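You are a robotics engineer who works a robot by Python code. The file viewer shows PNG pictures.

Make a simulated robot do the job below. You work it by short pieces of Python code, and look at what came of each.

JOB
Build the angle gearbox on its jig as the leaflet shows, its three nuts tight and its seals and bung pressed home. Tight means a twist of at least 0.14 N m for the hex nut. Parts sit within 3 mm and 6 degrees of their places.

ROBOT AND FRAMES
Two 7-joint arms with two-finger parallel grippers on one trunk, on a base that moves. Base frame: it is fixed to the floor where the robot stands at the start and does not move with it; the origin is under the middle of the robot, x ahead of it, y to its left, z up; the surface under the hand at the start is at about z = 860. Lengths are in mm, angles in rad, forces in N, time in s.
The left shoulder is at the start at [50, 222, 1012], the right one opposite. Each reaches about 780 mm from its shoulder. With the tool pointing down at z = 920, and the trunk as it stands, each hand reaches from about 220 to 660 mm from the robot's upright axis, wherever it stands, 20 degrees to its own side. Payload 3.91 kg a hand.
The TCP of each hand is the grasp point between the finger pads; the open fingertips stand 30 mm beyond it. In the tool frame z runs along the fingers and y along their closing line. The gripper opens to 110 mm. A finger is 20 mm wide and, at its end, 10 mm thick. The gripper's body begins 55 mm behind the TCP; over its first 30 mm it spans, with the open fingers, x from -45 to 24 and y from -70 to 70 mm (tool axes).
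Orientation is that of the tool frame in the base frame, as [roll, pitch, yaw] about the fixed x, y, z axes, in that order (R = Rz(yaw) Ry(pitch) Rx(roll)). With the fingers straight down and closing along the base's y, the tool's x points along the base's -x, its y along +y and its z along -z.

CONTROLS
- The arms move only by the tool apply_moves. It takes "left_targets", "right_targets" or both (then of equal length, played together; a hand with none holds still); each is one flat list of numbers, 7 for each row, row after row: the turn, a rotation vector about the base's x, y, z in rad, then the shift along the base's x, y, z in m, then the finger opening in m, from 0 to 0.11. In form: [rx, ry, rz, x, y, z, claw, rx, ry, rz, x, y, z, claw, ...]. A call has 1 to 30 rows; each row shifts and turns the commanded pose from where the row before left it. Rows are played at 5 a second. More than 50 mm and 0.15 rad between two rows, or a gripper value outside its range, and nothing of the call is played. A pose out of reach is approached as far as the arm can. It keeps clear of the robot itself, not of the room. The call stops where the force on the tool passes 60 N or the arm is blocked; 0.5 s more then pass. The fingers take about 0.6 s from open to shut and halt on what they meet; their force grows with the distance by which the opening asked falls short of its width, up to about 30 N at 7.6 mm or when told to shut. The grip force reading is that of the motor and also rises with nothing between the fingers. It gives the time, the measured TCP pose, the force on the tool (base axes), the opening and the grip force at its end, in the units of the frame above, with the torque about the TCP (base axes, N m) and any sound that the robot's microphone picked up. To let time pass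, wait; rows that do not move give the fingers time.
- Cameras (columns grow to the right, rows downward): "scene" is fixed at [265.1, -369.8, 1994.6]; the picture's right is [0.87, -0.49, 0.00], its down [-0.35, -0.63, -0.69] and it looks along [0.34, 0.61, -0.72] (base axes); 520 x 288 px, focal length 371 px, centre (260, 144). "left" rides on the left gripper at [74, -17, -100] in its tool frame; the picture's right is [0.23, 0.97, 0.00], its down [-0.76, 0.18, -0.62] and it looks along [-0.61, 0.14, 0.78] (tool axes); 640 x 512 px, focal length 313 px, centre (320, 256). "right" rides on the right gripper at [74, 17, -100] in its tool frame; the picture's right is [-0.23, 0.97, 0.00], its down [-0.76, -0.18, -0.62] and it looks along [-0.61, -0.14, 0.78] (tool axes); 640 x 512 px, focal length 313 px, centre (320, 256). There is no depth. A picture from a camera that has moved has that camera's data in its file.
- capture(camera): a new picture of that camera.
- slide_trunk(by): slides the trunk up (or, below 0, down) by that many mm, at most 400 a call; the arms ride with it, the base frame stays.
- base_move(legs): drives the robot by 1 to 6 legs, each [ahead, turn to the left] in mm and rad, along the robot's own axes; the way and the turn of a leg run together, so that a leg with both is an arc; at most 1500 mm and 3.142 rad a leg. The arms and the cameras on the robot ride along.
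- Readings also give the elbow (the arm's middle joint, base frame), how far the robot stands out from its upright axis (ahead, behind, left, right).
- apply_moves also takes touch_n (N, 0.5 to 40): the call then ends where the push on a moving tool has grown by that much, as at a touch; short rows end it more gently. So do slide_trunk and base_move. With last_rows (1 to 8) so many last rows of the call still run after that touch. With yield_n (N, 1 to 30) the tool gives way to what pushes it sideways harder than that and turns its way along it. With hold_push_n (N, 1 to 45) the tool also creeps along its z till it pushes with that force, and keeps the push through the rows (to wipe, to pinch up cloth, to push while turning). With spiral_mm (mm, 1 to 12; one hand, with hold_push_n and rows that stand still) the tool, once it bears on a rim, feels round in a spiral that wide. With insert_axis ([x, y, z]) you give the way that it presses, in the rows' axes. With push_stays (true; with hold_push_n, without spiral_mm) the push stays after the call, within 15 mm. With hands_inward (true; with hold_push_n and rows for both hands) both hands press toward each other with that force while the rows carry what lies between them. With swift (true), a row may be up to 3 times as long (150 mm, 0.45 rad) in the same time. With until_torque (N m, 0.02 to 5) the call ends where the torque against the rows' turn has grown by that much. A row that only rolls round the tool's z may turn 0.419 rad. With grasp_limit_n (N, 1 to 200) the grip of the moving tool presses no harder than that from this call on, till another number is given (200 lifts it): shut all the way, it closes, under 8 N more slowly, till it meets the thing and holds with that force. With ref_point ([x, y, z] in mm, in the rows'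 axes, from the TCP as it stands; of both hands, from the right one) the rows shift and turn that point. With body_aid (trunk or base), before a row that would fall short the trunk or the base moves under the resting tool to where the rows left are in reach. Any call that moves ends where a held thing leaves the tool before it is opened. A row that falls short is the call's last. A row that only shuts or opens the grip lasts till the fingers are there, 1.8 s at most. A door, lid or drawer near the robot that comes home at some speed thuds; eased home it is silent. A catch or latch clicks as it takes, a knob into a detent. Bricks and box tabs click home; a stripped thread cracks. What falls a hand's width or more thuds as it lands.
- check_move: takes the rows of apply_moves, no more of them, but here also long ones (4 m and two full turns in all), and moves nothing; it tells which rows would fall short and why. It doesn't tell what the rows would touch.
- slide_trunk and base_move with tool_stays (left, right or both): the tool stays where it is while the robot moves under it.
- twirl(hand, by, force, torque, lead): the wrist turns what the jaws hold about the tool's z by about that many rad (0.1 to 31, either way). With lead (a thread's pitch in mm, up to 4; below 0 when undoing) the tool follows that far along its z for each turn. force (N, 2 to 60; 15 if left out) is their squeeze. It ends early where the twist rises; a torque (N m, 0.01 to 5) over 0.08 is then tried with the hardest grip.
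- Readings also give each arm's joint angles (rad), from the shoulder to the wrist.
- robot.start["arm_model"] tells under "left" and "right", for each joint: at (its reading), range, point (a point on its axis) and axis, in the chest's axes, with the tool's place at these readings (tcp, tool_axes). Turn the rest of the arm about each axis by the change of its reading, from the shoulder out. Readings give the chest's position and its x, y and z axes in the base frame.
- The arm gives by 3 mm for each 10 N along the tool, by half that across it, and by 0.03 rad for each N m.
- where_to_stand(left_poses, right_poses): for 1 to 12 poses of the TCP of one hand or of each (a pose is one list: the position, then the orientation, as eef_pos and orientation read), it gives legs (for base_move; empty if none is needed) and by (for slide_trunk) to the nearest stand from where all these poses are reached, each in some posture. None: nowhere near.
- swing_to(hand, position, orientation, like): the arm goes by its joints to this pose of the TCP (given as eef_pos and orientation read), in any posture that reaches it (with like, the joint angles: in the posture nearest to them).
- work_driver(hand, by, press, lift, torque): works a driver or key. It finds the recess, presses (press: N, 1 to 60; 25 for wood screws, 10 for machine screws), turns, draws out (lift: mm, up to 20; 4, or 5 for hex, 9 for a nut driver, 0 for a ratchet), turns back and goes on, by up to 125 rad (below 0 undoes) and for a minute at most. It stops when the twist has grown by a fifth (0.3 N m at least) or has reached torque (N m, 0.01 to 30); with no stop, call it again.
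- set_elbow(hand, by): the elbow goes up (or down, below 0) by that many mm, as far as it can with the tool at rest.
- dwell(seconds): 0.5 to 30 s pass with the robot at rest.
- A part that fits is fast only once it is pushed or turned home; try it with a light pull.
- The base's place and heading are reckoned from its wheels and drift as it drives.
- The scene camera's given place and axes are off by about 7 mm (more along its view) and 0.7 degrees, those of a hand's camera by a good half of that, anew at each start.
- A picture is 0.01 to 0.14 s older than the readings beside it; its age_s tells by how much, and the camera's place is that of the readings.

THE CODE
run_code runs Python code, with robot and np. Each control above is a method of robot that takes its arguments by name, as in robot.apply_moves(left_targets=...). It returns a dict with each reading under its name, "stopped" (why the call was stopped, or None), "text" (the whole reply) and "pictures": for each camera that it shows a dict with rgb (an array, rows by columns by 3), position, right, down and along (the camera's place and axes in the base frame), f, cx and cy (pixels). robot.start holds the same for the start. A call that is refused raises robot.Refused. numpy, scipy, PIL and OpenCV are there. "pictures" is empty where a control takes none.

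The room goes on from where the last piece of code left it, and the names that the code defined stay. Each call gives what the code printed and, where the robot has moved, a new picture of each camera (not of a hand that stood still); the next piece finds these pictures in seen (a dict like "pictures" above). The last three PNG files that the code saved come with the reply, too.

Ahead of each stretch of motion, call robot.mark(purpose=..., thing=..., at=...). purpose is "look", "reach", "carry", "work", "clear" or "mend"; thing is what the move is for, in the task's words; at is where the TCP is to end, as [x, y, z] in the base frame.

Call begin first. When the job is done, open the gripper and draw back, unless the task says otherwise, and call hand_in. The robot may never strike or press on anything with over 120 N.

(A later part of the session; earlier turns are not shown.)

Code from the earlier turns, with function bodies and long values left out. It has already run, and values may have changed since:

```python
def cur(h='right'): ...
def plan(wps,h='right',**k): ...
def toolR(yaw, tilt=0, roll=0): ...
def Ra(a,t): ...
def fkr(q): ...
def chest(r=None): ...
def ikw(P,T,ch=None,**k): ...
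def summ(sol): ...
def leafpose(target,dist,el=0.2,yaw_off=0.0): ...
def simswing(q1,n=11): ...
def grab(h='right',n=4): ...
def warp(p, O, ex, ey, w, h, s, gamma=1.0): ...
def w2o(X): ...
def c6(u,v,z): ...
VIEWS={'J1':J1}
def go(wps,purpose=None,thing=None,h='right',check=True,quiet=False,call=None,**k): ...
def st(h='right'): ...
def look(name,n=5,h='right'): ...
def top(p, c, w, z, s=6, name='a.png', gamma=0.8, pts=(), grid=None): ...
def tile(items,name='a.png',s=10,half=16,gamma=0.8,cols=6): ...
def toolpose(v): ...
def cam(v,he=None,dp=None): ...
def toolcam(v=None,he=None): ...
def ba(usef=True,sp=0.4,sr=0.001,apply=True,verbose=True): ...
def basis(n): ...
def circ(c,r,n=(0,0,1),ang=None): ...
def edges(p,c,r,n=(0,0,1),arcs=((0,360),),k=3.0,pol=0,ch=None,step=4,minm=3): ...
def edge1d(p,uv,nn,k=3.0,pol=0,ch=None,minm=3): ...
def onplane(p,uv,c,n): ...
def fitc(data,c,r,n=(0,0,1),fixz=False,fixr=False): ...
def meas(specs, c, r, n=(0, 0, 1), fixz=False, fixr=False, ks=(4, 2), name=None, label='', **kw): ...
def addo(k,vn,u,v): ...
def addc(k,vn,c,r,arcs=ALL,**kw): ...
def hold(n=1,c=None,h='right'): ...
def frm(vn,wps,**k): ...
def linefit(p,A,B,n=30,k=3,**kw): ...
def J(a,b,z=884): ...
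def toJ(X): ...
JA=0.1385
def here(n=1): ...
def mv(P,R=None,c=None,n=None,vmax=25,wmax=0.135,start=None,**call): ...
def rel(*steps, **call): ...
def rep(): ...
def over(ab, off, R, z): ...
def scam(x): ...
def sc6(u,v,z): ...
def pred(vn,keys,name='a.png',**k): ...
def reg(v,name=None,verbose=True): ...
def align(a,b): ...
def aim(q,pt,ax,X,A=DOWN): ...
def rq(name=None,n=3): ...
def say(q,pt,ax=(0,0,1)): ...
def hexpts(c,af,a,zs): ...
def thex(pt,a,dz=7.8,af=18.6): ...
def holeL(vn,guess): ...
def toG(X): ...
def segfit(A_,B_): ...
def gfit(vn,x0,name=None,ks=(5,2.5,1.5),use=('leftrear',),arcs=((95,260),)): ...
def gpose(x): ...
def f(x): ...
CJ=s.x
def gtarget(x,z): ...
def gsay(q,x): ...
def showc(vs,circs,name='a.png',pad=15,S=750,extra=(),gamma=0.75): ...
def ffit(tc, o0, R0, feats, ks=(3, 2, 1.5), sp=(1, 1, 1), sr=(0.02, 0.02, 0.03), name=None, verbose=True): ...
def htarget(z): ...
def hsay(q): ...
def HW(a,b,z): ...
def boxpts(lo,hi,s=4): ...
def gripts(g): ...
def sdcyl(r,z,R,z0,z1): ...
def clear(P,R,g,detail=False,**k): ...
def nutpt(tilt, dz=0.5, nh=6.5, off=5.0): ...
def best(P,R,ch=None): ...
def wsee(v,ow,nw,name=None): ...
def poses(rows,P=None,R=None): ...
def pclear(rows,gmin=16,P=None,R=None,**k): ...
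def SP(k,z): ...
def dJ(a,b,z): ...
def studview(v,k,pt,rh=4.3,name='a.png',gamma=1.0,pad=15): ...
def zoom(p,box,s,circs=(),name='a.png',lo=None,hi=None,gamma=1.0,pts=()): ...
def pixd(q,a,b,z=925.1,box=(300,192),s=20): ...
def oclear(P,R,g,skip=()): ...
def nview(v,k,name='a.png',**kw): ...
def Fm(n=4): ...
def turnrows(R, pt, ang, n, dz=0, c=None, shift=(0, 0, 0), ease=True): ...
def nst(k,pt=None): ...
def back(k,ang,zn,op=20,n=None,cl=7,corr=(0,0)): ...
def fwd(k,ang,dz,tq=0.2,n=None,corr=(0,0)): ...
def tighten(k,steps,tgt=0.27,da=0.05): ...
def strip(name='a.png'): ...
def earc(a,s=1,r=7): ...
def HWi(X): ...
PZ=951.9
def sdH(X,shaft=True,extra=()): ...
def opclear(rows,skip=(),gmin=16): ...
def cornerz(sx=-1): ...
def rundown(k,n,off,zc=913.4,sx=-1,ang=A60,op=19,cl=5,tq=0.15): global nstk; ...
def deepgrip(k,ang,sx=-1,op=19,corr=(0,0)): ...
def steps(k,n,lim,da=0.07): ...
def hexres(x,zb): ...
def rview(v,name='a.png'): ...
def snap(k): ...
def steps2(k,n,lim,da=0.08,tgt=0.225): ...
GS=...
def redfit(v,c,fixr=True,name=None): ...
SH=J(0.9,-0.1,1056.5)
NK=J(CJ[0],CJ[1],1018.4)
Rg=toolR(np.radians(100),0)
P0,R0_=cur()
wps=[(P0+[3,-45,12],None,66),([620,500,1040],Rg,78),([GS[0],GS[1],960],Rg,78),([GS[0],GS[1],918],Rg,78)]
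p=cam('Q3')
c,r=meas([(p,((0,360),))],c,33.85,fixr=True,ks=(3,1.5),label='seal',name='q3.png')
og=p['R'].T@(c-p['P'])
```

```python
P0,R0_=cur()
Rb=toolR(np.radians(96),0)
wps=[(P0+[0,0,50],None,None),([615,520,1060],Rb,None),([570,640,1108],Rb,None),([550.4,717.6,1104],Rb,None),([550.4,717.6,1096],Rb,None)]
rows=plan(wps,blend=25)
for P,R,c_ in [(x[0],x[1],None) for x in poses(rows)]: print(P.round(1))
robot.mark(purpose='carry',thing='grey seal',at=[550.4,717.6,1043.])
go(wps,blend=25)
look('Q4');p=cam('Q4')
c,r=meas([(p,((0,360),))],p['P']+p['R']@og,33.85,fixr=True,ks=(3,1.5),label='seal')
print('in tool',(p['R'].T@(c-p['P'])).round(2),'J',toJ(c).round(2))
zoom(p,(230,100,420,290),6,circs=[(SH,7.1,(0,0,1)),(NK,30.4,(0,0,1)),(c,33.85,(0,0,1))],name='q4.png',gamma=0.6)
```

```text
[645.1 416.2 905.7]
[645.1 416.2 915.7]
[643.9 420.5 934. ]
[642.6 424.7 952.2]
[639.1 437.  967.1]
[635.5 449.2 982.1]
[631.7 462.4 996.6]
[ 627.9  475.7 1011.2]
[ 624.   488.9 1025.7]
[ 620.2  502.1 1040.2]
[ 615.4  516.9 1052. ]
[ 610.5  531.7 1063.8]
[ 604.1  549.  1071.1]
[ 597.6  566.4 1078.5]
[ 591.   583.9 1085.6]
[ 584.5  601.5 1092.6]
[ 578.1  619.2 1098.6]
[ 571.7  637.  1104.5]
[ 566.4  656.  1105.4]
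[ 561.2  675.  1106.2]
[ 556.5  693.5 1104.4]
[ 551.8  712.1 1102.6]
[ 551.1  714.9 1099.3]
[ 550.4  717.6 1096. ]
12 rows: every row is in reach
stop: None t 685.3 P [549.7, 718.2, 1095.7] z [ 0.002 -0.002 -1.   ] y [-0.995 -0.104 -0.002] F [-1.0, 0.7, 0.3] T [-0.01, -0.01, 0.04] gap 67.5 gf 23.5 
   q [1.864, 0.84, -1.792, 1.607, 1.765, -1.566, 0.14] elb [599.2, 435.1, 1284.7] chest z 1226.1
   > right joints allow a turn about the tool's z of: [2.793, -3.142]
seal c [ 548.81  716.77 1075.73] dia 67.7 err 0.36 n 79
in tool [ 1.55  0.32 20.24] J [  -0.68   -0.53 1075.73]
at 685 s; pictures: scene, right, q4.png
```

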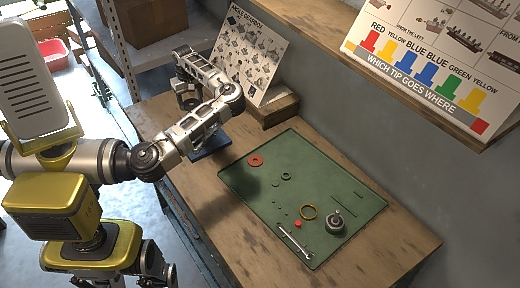

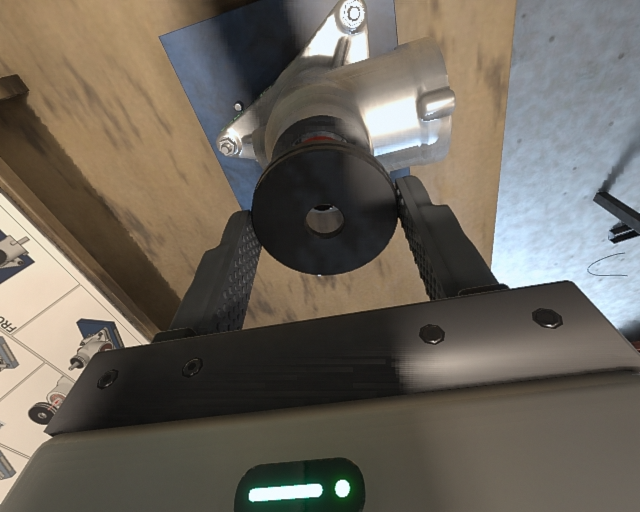

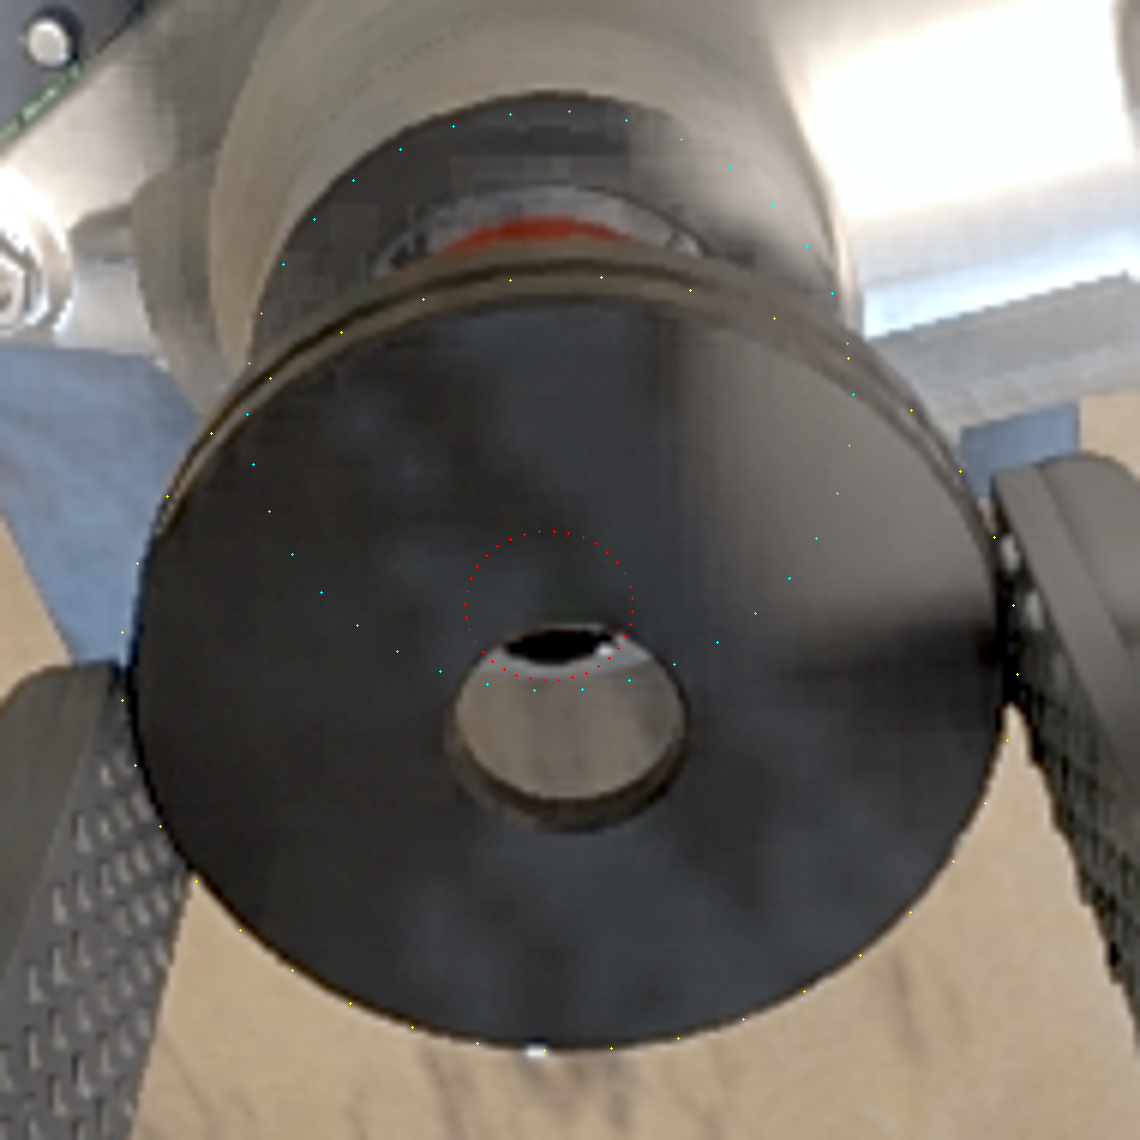

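```python
p=cam('Q4')
cn,_=meas([(p,((0,360),))],NK+[0,-1.5,0],30.35,fixr=True,fixz=True,ks=(3,1.5),label='neck all')
print(basis((0,0,1)))
for arcs in [((200,340),),((20,160),),((110,250),),((290,430),)]:
    e=edges(p,NK+[0,-1.5,0],30.35,(0,0,1),arcs,3);print(arcs,len(e),e.mean(0) if len(e) else None)
pr=reg(dict(VIEWS['Q4']))
print('seal raw',toJ(p['P']+p['R']@og).round(2),'reg',toJ(pr['P']+pr['R']@og).round(2))
zoom(pr,(230,100,420,290),6,circs=[(SH,7.1,(0,0,1)),(NK,30.35,(0,0,1)),(pr['P']+pr['R']@og,33.85,(0,0,1)),(pr['P']+pr['R']@og,9.2,(0,0,1))],name='q4b.png',gamma=0.6)
```

```text
neck all c [ 549.89  716.39 1018.4 ] dia 60.7 err 0.15 n 44
(array([1., 0., 0.]), array([0., 1., 0.]), array([0., 0., 1.]))
((200, 340),) 33 [315.524 128.519]
((20, 160),) 7 [325.515 210.509]
((110, 250),) 14 [359.361 137.704]
((290, 430),) 18 [280.297 148.545]
reg [5, 55, 19] d [0.16 0.68 0.  ] [ 0.6 -0.2 -0.5] bias 0.32 cost 3.4 TCP in J [  -0.07    1.7  1095.98] z [ 0.001 -0.002 -1.   ]
seal raw [  -0.3     0.66 1074.67] reg [  -0.05    1.32 1074.68]
at 685 s; pictures: q4b.png
```

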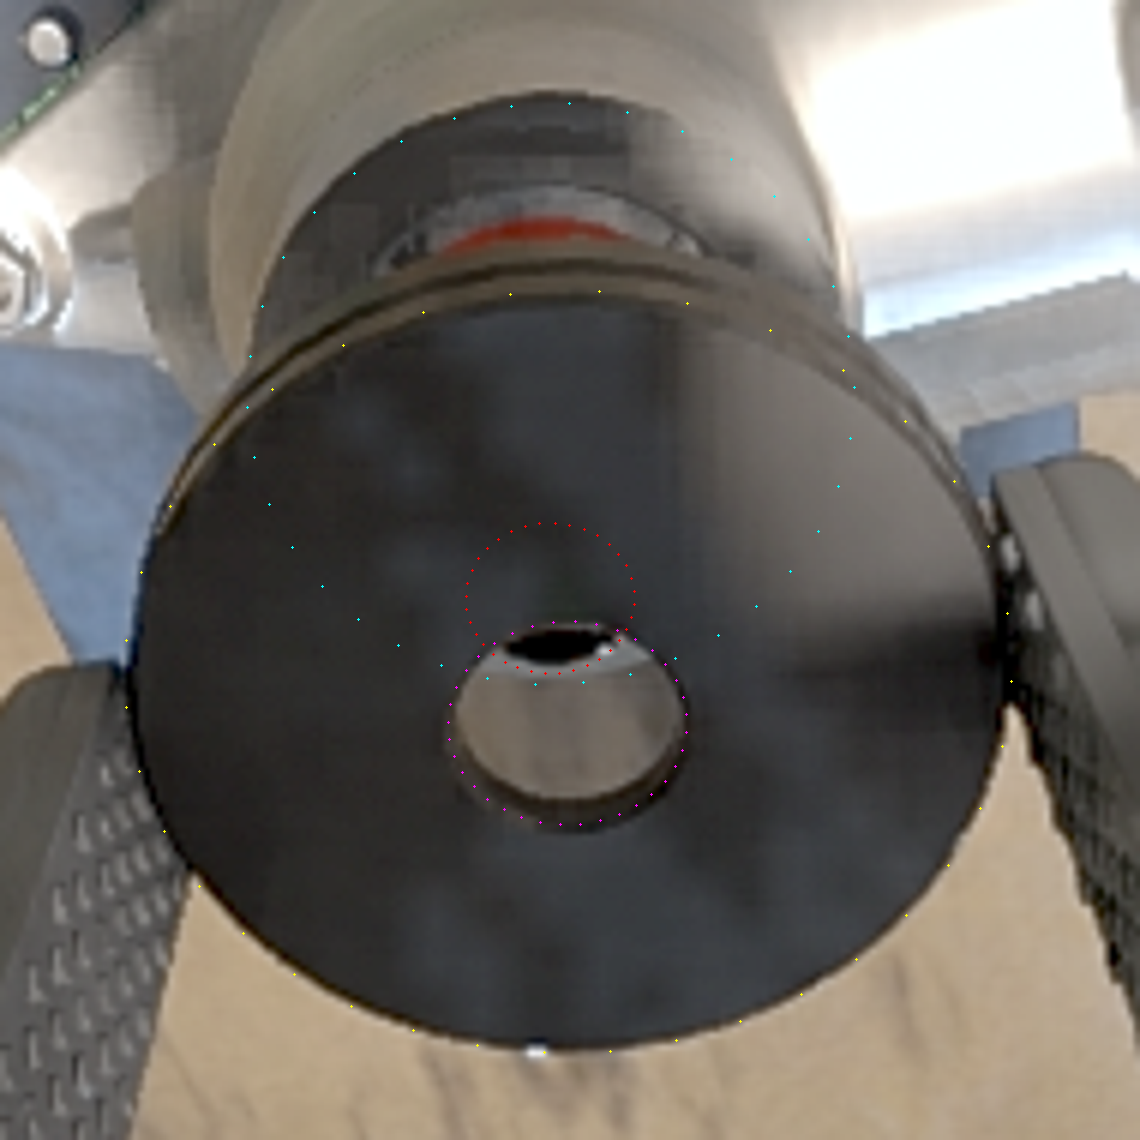

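```python
q=rel(dJ(0.5,-1.2,-4),dJ(0.2,-0.5,-5),dJ(0,0,-3),(0,0,0),touch_n=4)
look('Q5');p=cam('Q5')
cn,_=meas([(p,((200,340),(20,160)))],NK+[0,-1.,0],30.35,fixr=True,fixz=True,ks=(3,1.5),label='neck all')
S=p['P']+p['R']@og
print('seal raw',toJ(S).round(2),'neck',toJ(cn).round(2))
zoom(p,(280,170,370,260),12,circs=[([S[0],S[1],1056.5],7.1,(0,0,1)),(S,9.4,(0,0,1)),(S-[0,0,4],8.8,(0,0,1))],name='q5.png',gamma=0.6)
```

```text
now [ 549.81  715.9  1084.  ] J [   0.19   -1.53 1084.  ] z [ 0.001 -0.004 -1.   ] F [-0.4, 0.0, -1.0] T [0.04, 0.02, 0.05] gap 67.5 gf 23.5 None
neck all c [ 550.1   717.03 1018.4 ] dia 60.7 err 0.11 n 38
seal raw [   0.2    -1.96 1062.7 ] neck [   0.63   -0.44 1018.4 ]
at 686 s; pictures: scene, right, q5.png
```

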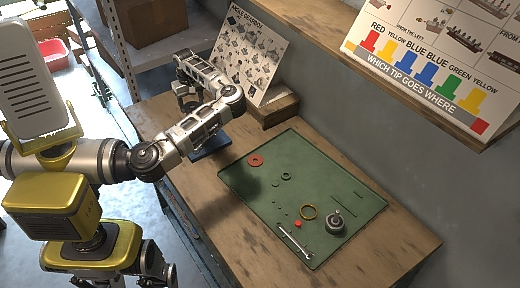

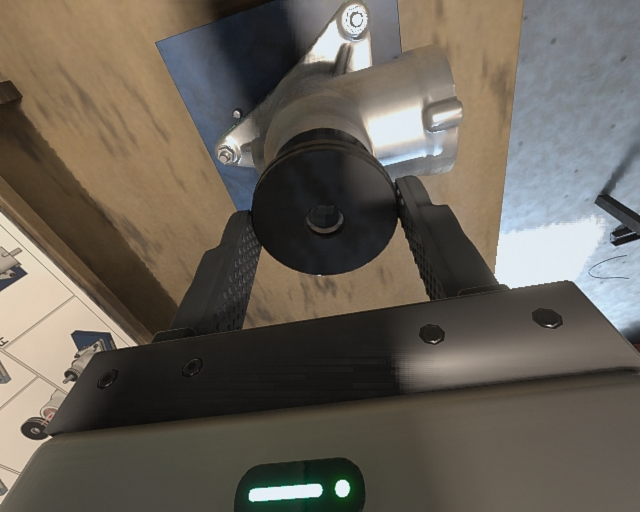

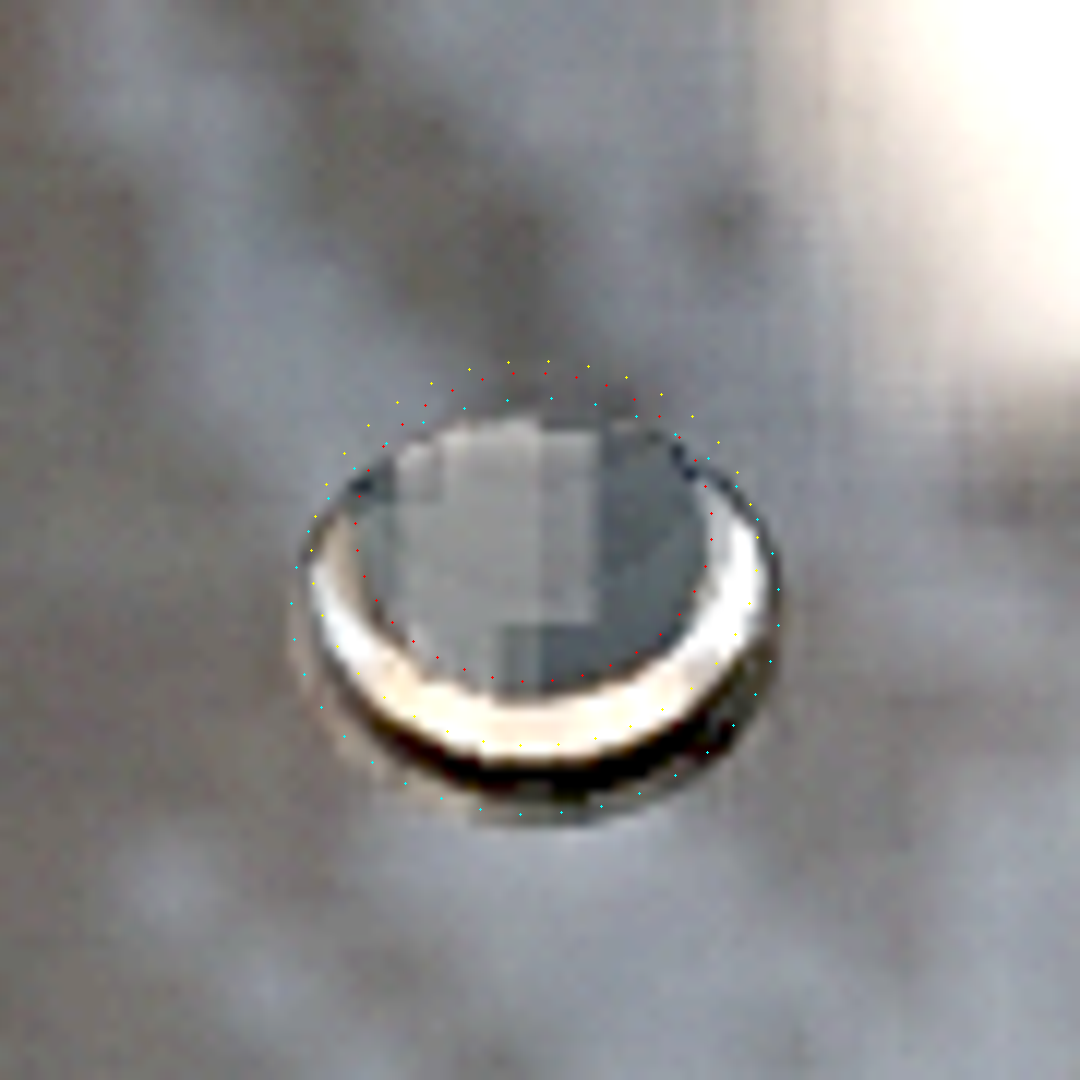

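```python
q=rel(dJ(0.2,0.4,-2),dJ(0.1,0.2,-3),dJ(0,0,-4),dJ(0,0.1,-5),dJ(0,0.1,-5),dJ(0,0,-5),dJ(0,0,-4),dJ(0,0,-2.5),(0,0,0),touch_n=6)
look('Q6');p=cam('Q6')
S=p['P']+p['R']@og
print('seal raw',toJ(S).round(2))
zoom(p,(230,100,420,290),6,circs=[(SH,7.1,(0,0,1)),(NK,30.35,(0,0,1)),(S,33.85,(0,0,1))],name='q6.png',gamma=0.6)
```

```text
now [ 549.51  718.25 1053.04] J [   0.22    0.84 1053.04] z [ 0.002 -0.003 -1.   ] F [1.0, -0.4, 0.2] T [0.0, 0.01, -0.03] gap 67.5 gf 23.3 None
seal raw [   0.25    0.42 1031.75]
at 688 s; pictures: scene, right, q6.png
```

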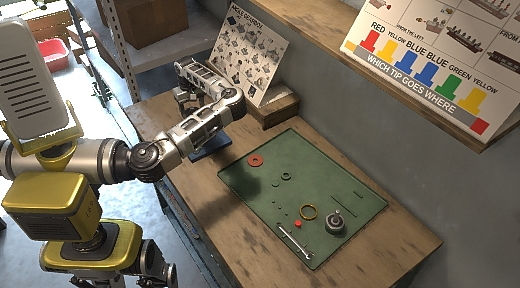

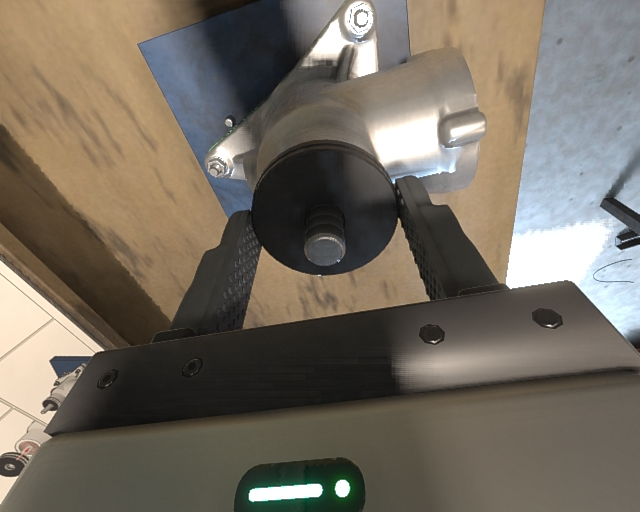

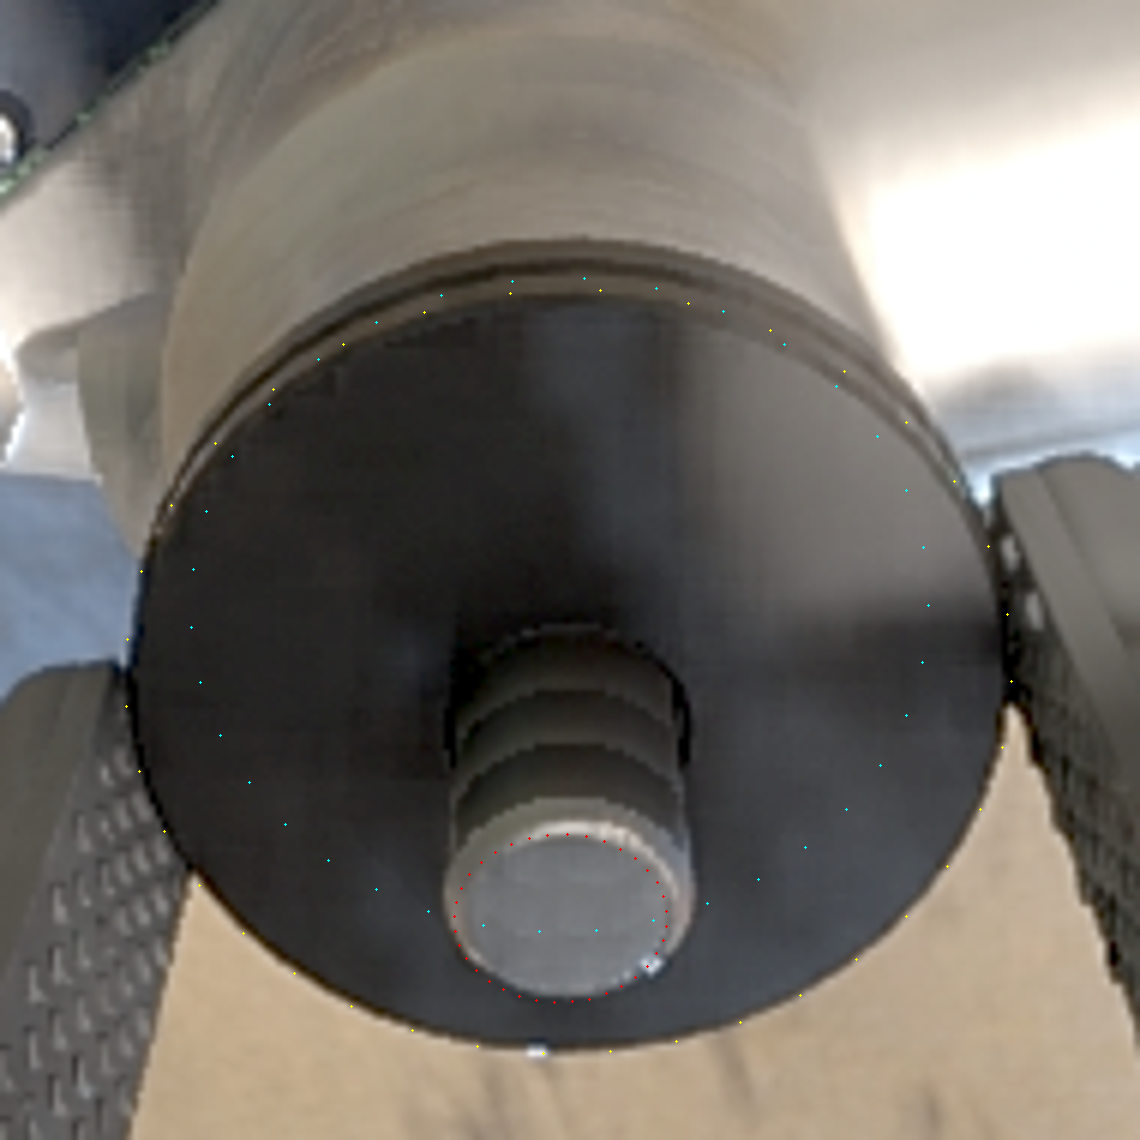

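```python
robot.mark(purpose='work',thing='grey seal',at=[549.6,718.0,1043.])
q=rel(*[dJ(0.03,0,-1.5)]*9,touch_n=8)
q=rel((0,0,0),(0,0,0))
look('Q7');p=cam('Q7')
S=p['P']+p['R']@og
print('seal raw',toJ(S).round(2))
zoom(p,(230,100,420,290),6,circs=[(SH,7.1,(0,0,1)),(NK,30.35,(0,0,1)),(S,33.85,(0,0,1))],name='q7.png',gamma=0.6)
```

```text
now [ 550.67  717.52 1044.75] J [   1.26   -0.04 1044.75] z [ 0.001 -0.002 -1.   ] F [-0.3, -0.3, 0.2] T [0.01, 0.02, 0.01] gap 67.5 gf 23.1 stopped in row 9 (right hand): the force on the tool changed by as much as was asked; the commanded pose now lies on the row's line, as far along as the tool got
   > heard: snap
  now [ 550.67  717.52 1044.7 ] J [   1.26   -0.04 1044.7 ] z [ 0.001 -0.002 -1.   ] F [0.1, 0.1, -0.1] T [-0.04, -0.02, 0.03] gap 67.5 gf 23.3 None
seal raw [   1.28   -0.42 1023.4 ]
at 691 s; pictures: scene, right, q7.png
```

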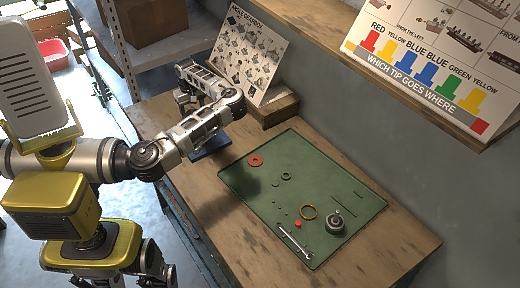

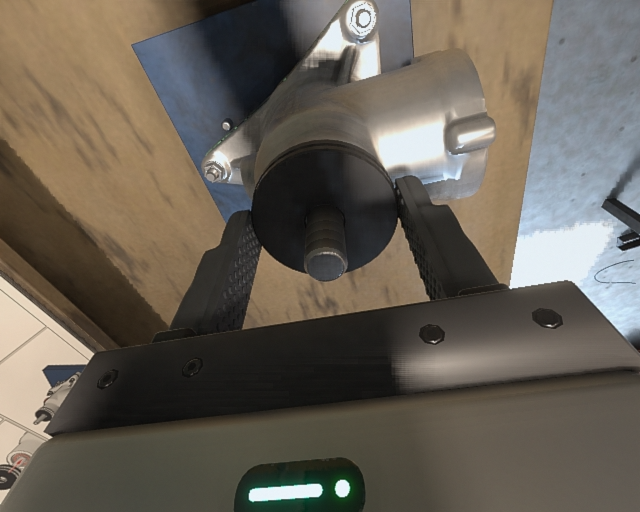

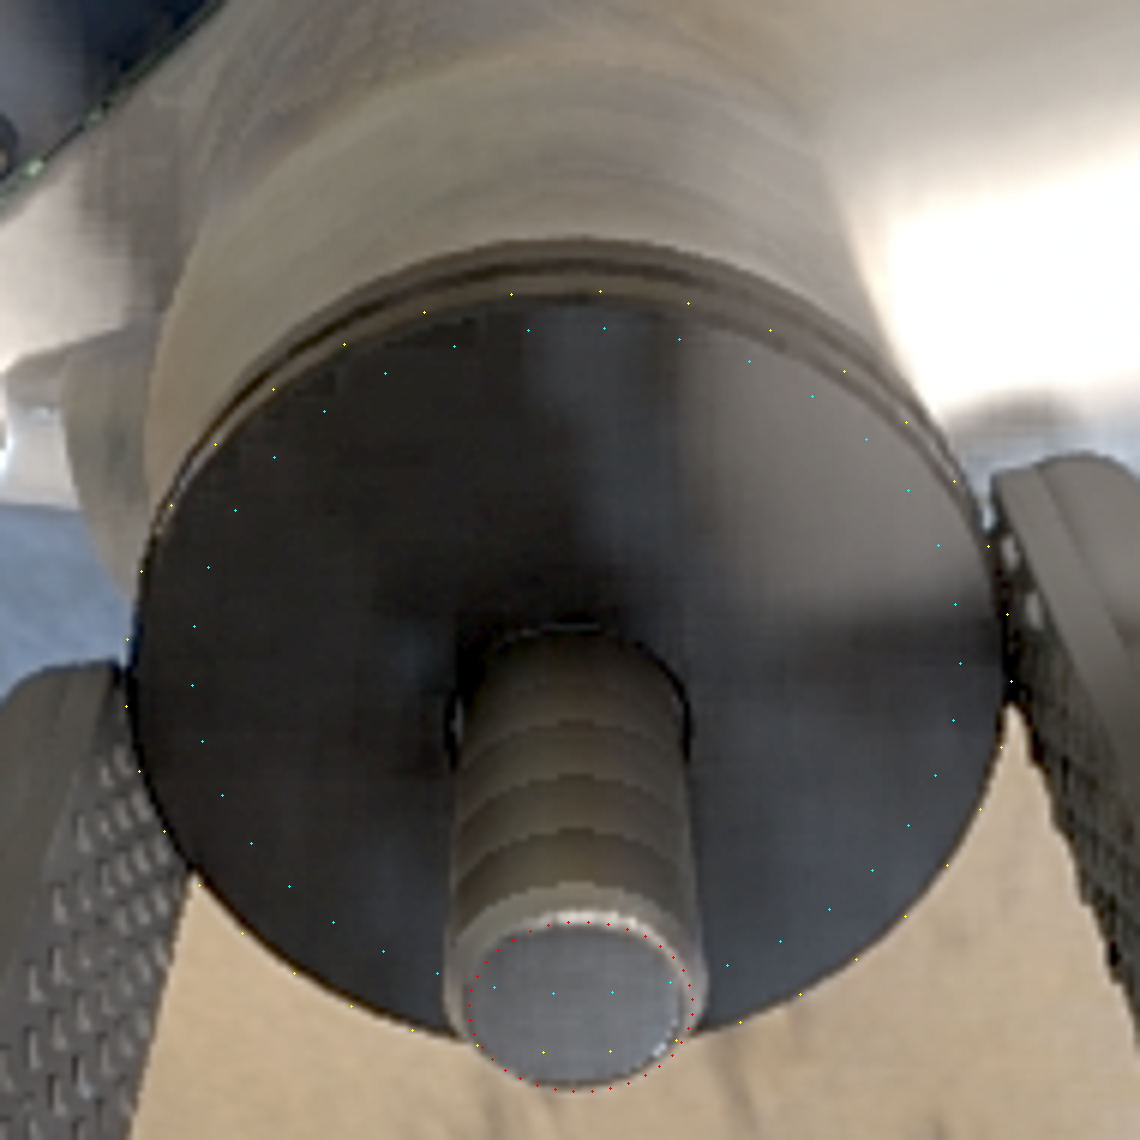

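```python
q=rel(*[dJ(0,0,-1.2)]*7,touch_n=16)
look('Q8');p=cam('Q8')
S=p['P']+p['R']@og
print('seal raw',toJ(S).round(2))
zoom(p,(230,100,420,290),6,circs=[(SH,7.1,(0,0,1)),(NK,30.35,(0,0,1)),(S,33.85,(0,0,1))],name='q8.png',gamma=0.6)
```

```text
now [ 550.48  717.44 1044.49] J [   1.07   -0.09 1044.49] z [ 0.002  0.001 -1.   ] F [1.0, -3.2, 15.5] T [-0.17, 0.09, 0.02] gap 67.5 gf 23.9 None
seal raw [   1.11   -0.43 1023.19]
at 693 s; pictures: scene, q8.png
```

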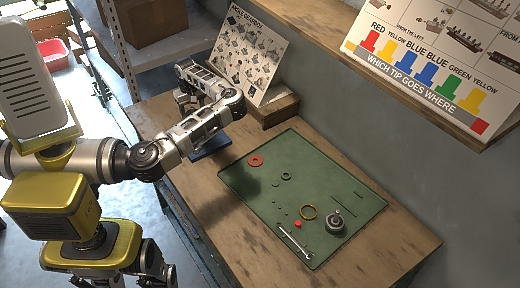

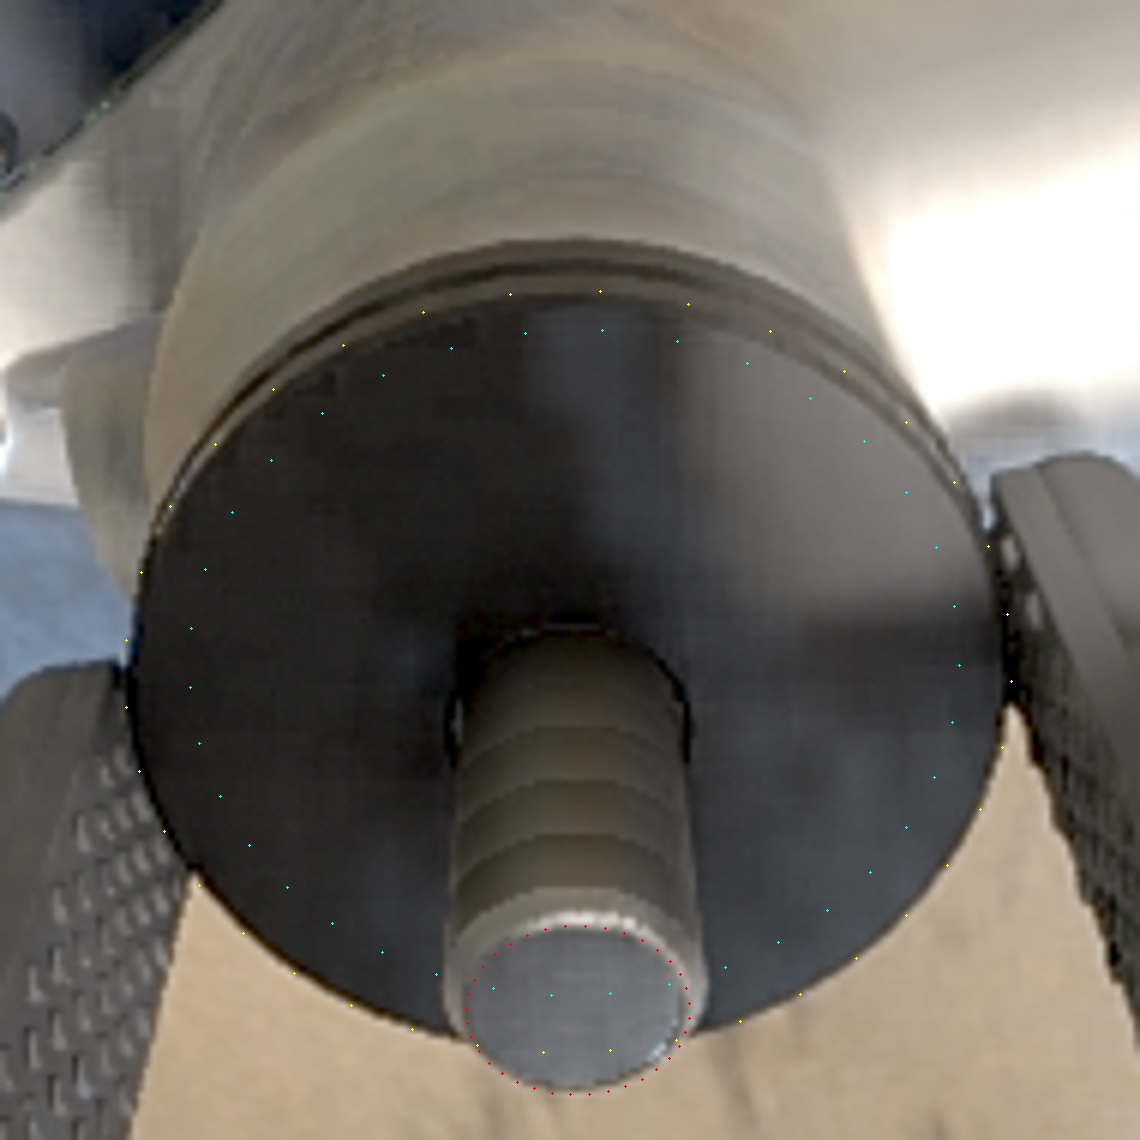

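```python
robot.mark(purpose='clear',thing='grey seal',at=[550.5,717.4,1066.])
q=rel((0,0,7.5),(0,0,0.5,78),(0,0,0,78),(0,0,8,78),(0,0,12,78),grasp_limit_n=200)
look('Q9');p=cam('Q9')
c,r=meas([(p,((0,360),))],[550.3,717.6,1023.3],33.85,fixr=True,ks=(2,1.2),label='seal');print(toJ(c))
PN=np.array([823.8,121.7,0])
def pinc(): return [(PN+[0,0,893],28,(0,0,1)),(PN+[0,0,909],31,(0,0,1)),(PN+[0,0,969],7.5,(0,0,1)),(PN+[0,0,863.3],28,(0,0,1))]
showc(['N23','N24','N25','N26','N1','T2'],pinc(),'pin.png',S=620,pad=12,gamma=0.6)
```

```text
now [ 550.53  717.37 1064.81] J [   1.11   -0.17 1064.81] z [ 0.002  0.001 -1.   ] F [0.3, -0.9, 0.3] T [0.0, 0.02, -0.04] gap 77.5 gf 0.1 None
seal c [ 550.75  717.63 1022.6 ] dia 67.7 err 0.11 n 83
[   1.362    0.054 1022.604]
at 695 s; pictures: scene, right, pin.png
```

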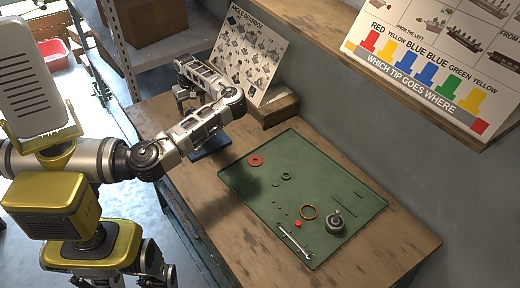

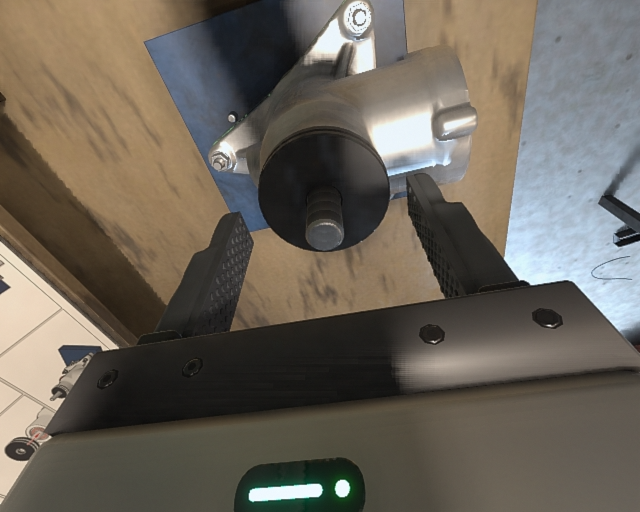

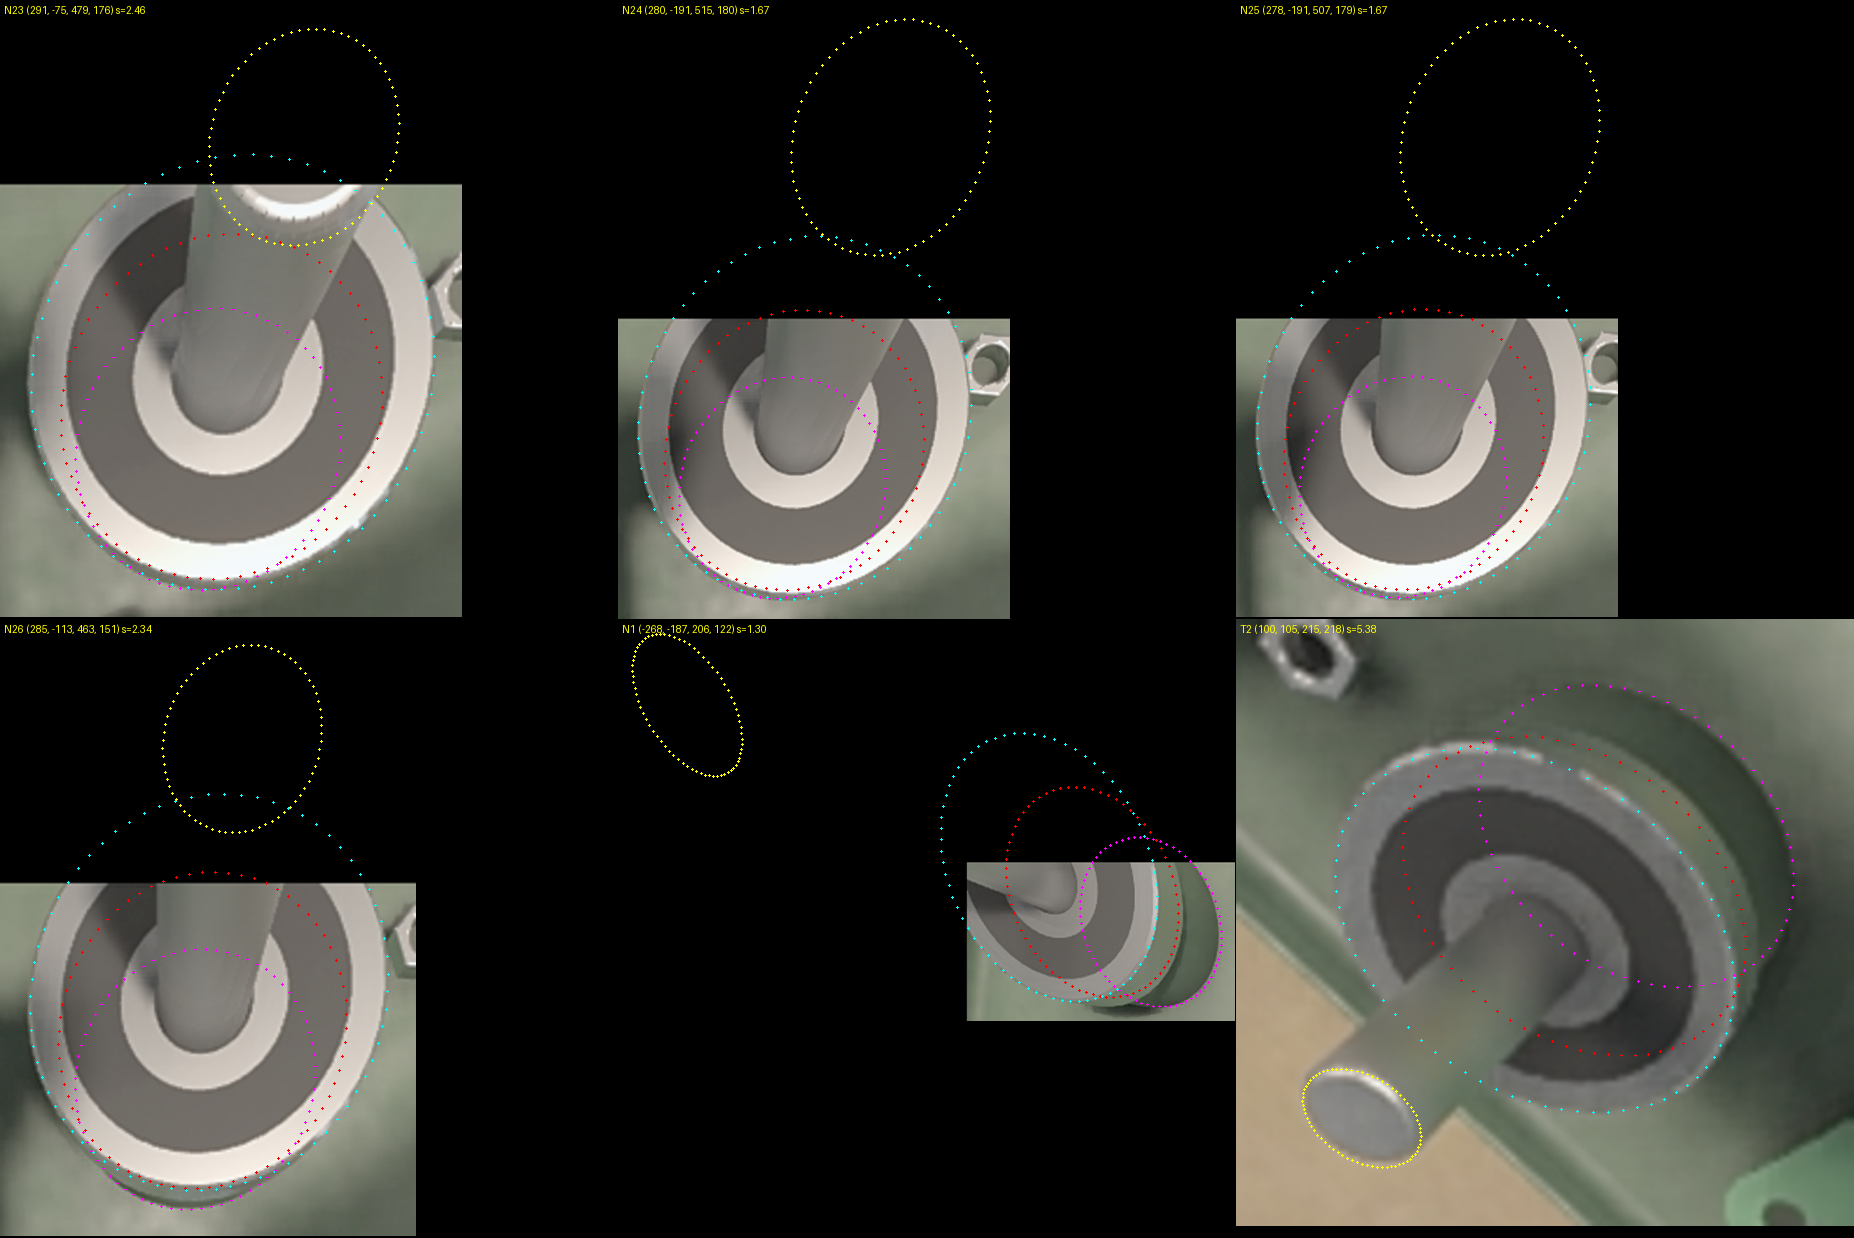

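```python
am=robot.start['arm_model']['right']
print([ (j['range']) for j in am['joints']] if 'joints' in am else am)
# table edge
p=cam('Q9');W=onplane(p,[[522,100],[512,200],[508,270]],[0,0,860],np.array([0,0,1.]));print(toJ(W).round(1))
def PT(depth,db=0,dz=0): return J(CJ[0]-84+depth,CJ[1]+db,PZ+dz)
for yaw in range(-180,180,30):
    print('pick',yaw,{k:v for k,v in best(np.array([823.8,121.7,942]),toolR(np.radians(yaw),0)).items() if v[1]>0.1})
for roll in range(-180,180,30):
    R=toolR(JA,np.pi/2,np.radians(roll))
    print('port roll',roll,'x',R[:,0].round(2),{k:v for k,v in best(PT(-8),R).items() if v[1]>0.05})
```

```text
{'at': [2.03383, -0.0576, -1.34565, 0.85224, 1.81741, -2.00992, 1.01927], 'range': [[-1.15192, 2.96706], [-0.40143, 2.56563], [-2.56563, 2.56563], [0.03491, 2.51327], [-2.86234, 2.86234], [-2.00713, 2.00713], [-3.00197, 3.00197]], 'point': [[50.0, -157.8, 0.0], [50.0, -222.2, 0.0], [129.7, -217.1, 39.8], [312.8, -185.7, 136.2], [372.0, -126.6, 179.8], [465.1, 24.3, 263.0], [465.1, 24.3, 208.0]], 'axis': [[0.0, -1.0, 0.0], [0.4466, 0.0, -0.8947], [0.8932, 0.0575, 0.4459], [-0.4239, -0.2229, 0.8779], [0.4752, 0.7704, 0.425], [0.8512, -0.5248, -0.0003], [-0.0004, 0.0, -1.0]], 'slides': [False, False, False, False, False, False, False], 'tcp': [465.0, 24.3, 73.0], 'tool_axes': [[-1.0, 0.0009, 0.0004], [0.0009, 1.0, 0.0], [-0.0004, 0.0, -1.0]]}
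[[-175.    34.   860. ]
 [-177.9  138.8  860. ]
 [-184.7  246.3  860. ]]
pick -180 {(0, 0): (20, np.float64(0.18), [-0.11, 1.09, 1.3, 0.67, 0.35, -1.72, 2.82]), (0, 1): (60, np.float64(0.44), [-0.59, 1.17, 1.08, 0.67, -2.12, 1.57, -0.14]), (1, 1): (140, np.float64(0.62), [1.05, 1.73, -1.94, 0.67, -0.77, 1.14, -0.2])}
pick -150 {(0, 0): (60, np.float64(0.44), [-0.59, 1.17, 1.08, 0.67, 1.02, -1.57, 2.48]), (0, 1): (60, np.float64(0.44), [-0.59, 1.17, 1.08, 0.67, -2.12, 1.57, -0.67]), (1, 0): (130, np.float64(0.5), [1.35, 1.76, -2.07, 0.67, 2.19, -1.19, 2.46]), (1, 1): (140, np.float64(0.62), [1.05, 1.73, -1.94, 0.67, -0.77, 1.14, -0.72])}
pick -120 {(0, 0): (60, np.float64(0.44), [-0.59, 1.17, 1.08, 0.67, 1.02, -1.57, 1.95]), (0, 1): (60, np.float64(0.44), [-0.59, 1.17, 1.08, 0.67, -2.12, 1.57, -1.19]), (1, 0): (130, np.float64(0.5), [1.35, 1.76, -2.07, 0.67, 2.19, -1.19, 1.94]), (1, 1): (140, np.float64(0.62), [1.05, 1.73, -1.94, 0.67, -0.77, 1.14, -1.24])}
pick -90 {(0, 0): (60, np.float64(0.44), [-0.59, 1.17, 1.08, 0.67, 1.02, -1.57, 1.43]), (0, 1): (60, np.float64(0.44), [-0.59, 1.17, 1.08, 0.67, -2.12, 1.57, -1.71]), (1, 0): (130, np.float64(0.5), [1.35, 1.76, -2.07, 0.67, 2.19, -1.19, 1.41]), (1, 1): (140, np.float64(0.62), [1.05, 1.73, -1.94, 0.67, -0.77, 1.14, -1.77])}
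pick -60 {(0, 0): (60, np.float64(0.44), [-0.59, 1.17, 1.08, 0.67, 1.02, -1.57, 0.91]), (0, 1): (60, np.float64(0.44), [-0.59, 1.17, 1.08, 0.67, -2.12, 1.57, -2.24]), (1, 0): (130, np.float64(0.5), [1.35, 1.76, -2.07, 0.67, 2.19, -1.19, 0.89]), (1, 1): (140, np.float64(0.62), [1.05, 1.73, -1.94, 0.67, -0.77, 1.14, -2.29])}
pick -30 {(0, 0): (60, np.float64(0.44), [-0.59, 1.17, 1.08, 0.67, 1.02, -1.57, 0.38]), (0, 1): (80, np.float64(0.29), [-0.86, 1.23, 1.0, 0.67, -1.79, 1.46, -2.72]), (1, 0): (130, np.float64(0.5), [1.35, 1.76, -2.07, 0.67, 2.19, -1.19, 0.37]), (1, 1): (90, np.float64(0.29), [2.14, 1.88, -2.17, 0.67, -1.63, 1.41, -2.71])}
pick 0 {(0, 0): (60, np.float64(0.44), [-0.59, 1.17, 1.08, 0.67, 1.02, -1.57, -0.14]), (0, 1): (30, np.float64(0.13), [-0.22, 1.1, 1.24, 0.67, -2.62, 1.69, 2.88]), (1, 0): (130, np.float64(0.5), [1.35, 1.76, -2.07, 0.67, 2.19, -1.19, -0.16])}
pick 30 {(0, 0): (60, np.float64(0.44), [-0.59, 1.17, 1.08, 0.67, 1.02, -1.57, -0.67]), (0, 1): (60, np.float64(0.44), [-0.59, 1.17, 1.08, 0.67, -2.12, 1.57, 2.48]), (1, 0): (130, np.float64(0.5), [1.35, 1.76, -2.07, 0.67, 2.19, -1.19, -0.68]), (1, 1): (140, np.float64(0.58), [1.05, 1.73, -1.94, 0.67, -0.77, 1.14, 2.42])}
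pick 60 {(0, 0): (60, np.float64(0.44), [-0.59, 1.17, 1.08, 0.67, 1.02, -1.57, -1.19]), (0, 1): (60, np.float64(0.44), [-0.59, 1.17, 1.08, 0.67, -2.12, 1.57, 1.95]), (1, 0): (130, np.float64(0.5), [1.35, 1.76, -2.07, 0.67, 2.19, -1.19, -1.2]), (1, 1): (140, np.float64(0.62), [1.05, 1.73, -1.94, 0.67, -0.77, 1.14, 1.9])}
pick 90 {(0, 0): (60, np.float64(0.44), [-0.59, 1.17, 1.08, 0.67, 1.02, -1.57, -1.71]), (0, 1): (60, np.float64(0.44), [-0.59, 1.17, 1.08, 0.67, -2.12, 1.57, 1.43]), (1, 0): (130, np.float64(0.5), [1.35, 1.76, -2.07, 0.67, 2.19, -1.19, -1.73]), (1, 1): (140, np.float64(0.62), [1.05, 1.73, -1.94, 0.67, -0.77, 1.14, 1.37])}
pick 120 {(0, 0): (60, np.float64(0.44), [-0.59, 1.17, 1.08, 0.67, 1.02, -1.57, -2.24]), (0, 1): (60, np.float64(0.44), [-0.59, 1.17, 1.08, 0.67, -2.12, 1.57, 0.91]), (1, 0): (130, np.float64(0.5), [1.35, 1.76, -2.07, 0.67, 2.19, -1.19, -2.25]), (1, 1): (140, np.float64(0.62), [1.05, 1.73, -1.94, 0.67, -0.77, 1.14, 0.85])}
pick 150 {(0, 0): (80, np.float64(0.29), [-0.86, 1.23, 1.0, 0.67, 1.35, -1.46, -2.72]), (0, 1): (60, np.float64(0.44), [-0.59, 1.17, 1.08, 0.67, -2.12, 1.57, 0.38]), (1, 0): (90, np.float64(0.29), [2.14, 1.88, -2.17, 0.67, 1.51, -1.41, -2.71]), (1, 1): (140, np.float64(0.62), [1.05, 1.73, -1.94, 0.67, -0.77, 1.14, 0.33])}
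port roll -180 x [ 0. -0.  1.] {(0, 0): (20, np.float64(0.17), [0.22, 0.14, -0.9, 1.64, -1.33, -1.83, -1.67]), (0, 1): (20, np.float64(0.17), [0.22, 0.14, -0.9, 1.64, 1.81, 1.83, 1.47])}
port roll -150 x [ 0.07 -0.5   0.87] {(0, 0): (20, np.float64(0.17), [0.22, 0.14, -0.9, 1.64, -1.33, -1.83, -1.15]), (0, 1): (20, np.float64(0.17), [0.22, 0.14, -0.9, 1.64, 1.81, 1.83, 1.99])}
port roll -120 x [ 0.12 -0.86  0.5 ] {(0, 0): (20, np.float64(0.17), [0.22, 0.14, -0.9, 1.64, -1.33, -1.83, -0.62]), (0, 1): (20, np.float64(0.17), [0.22, 0.14, -0.9, 1.64, 1.81, 1.83, 2.52])}
port roll -90 x [ 0.14 -0.99 -0.  ] {(0, 0): (20, np.float64(0.17), [0.22, 0.14, -0.9, 1.64, -1.33, -1.83, -0.1])}
port roll -60 x [ 0.12 -0.86 -0.5 ] {(0, 0): (20, np.float64(0.17), [0.22, 0.14, -0.9, 1.64, -1.33, -1.83, 0.42]), (0, 1): (20, np.float64(0.17), [0.22, 0.14, -0.9, 1.64, 1.81, 1.83, -2.72])}
port roll -30 x [ 0.07 -0.5  -0.87] {(0, 0): (20, np.float64(0.17), [0.22, 0.14, -0.9, 1.64, -1.33, -1.83, 0.95]), (0, 1): (20, np.float64(0.17), [0.22, 0.14, -0.9, 1.64, 1.81, 1.83, -2.19])}
port roll 0 x [-0. -0. -1.] {(0, 0): (20, np.float64(0.17), [0.22, 0.14, -0.9, 1.64, -1.33, -1.83, 1.47]), (0, 1): (20, np.float64(0.17), [0.22, 0.14, -0.9, 1.64, 1.81, 1.83, -1.67])}
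port roll 30 x [-0.07  0.5  -0.87] {(0, 0): (20, np.float64(0.17), [0.22, 0.14, -0.9, 1.64, -1.33, -1.83, 1.99]), (0, 1): (20, np.float64(0.17), [0.22, 0.14, -0.9, 1.64, 1.81, 1.83, -1.15])}
port roll 60 x [-0.12  0.86 -0.5 ] {(0, 0): (20, np.float64(0.17), [0.22, 0.14, -0.9, 1.64, -1.33, -1.83, 2.52]), (0, 1): (20, np.float64(0.17), [0.22, 0.14, -0.9, 1.64, 1.81, 1.83, -0.62])}
port roll 90 x [-0.14  0.99 -0.  ] {(0, 1): (20, np.float64(0.17), [0.22, 0.14, -0.9, 1.64, 1.81, 1.83, -0.1])}
port roll 120 x [-0.12  0.86  0.5 ] {(0, 0): (20, np.float64(0.17), [0.22, 0.14, -0.9, 1.64, -1.33, -1.83, -2.72]), (0, 1): (20, np.float64(0.17), [0.22, 0.14, -0.9, 1.64, 1.81, 1.83, 0.42])}
port roll 150 x [-0.07  0.5   0.87] {(0, 0): (20, np.float64(0.17), [0.22, 0.14, -0.9, 1.64, -1.33, -1.83, -2.19]), (0, 1): (20, np.float64(0.17), [0.22, 0.14, -0.9, 1.64, 1.81, 1.83, 0.95])}
at 695 s; pictures: none, as the robot has not moved
```

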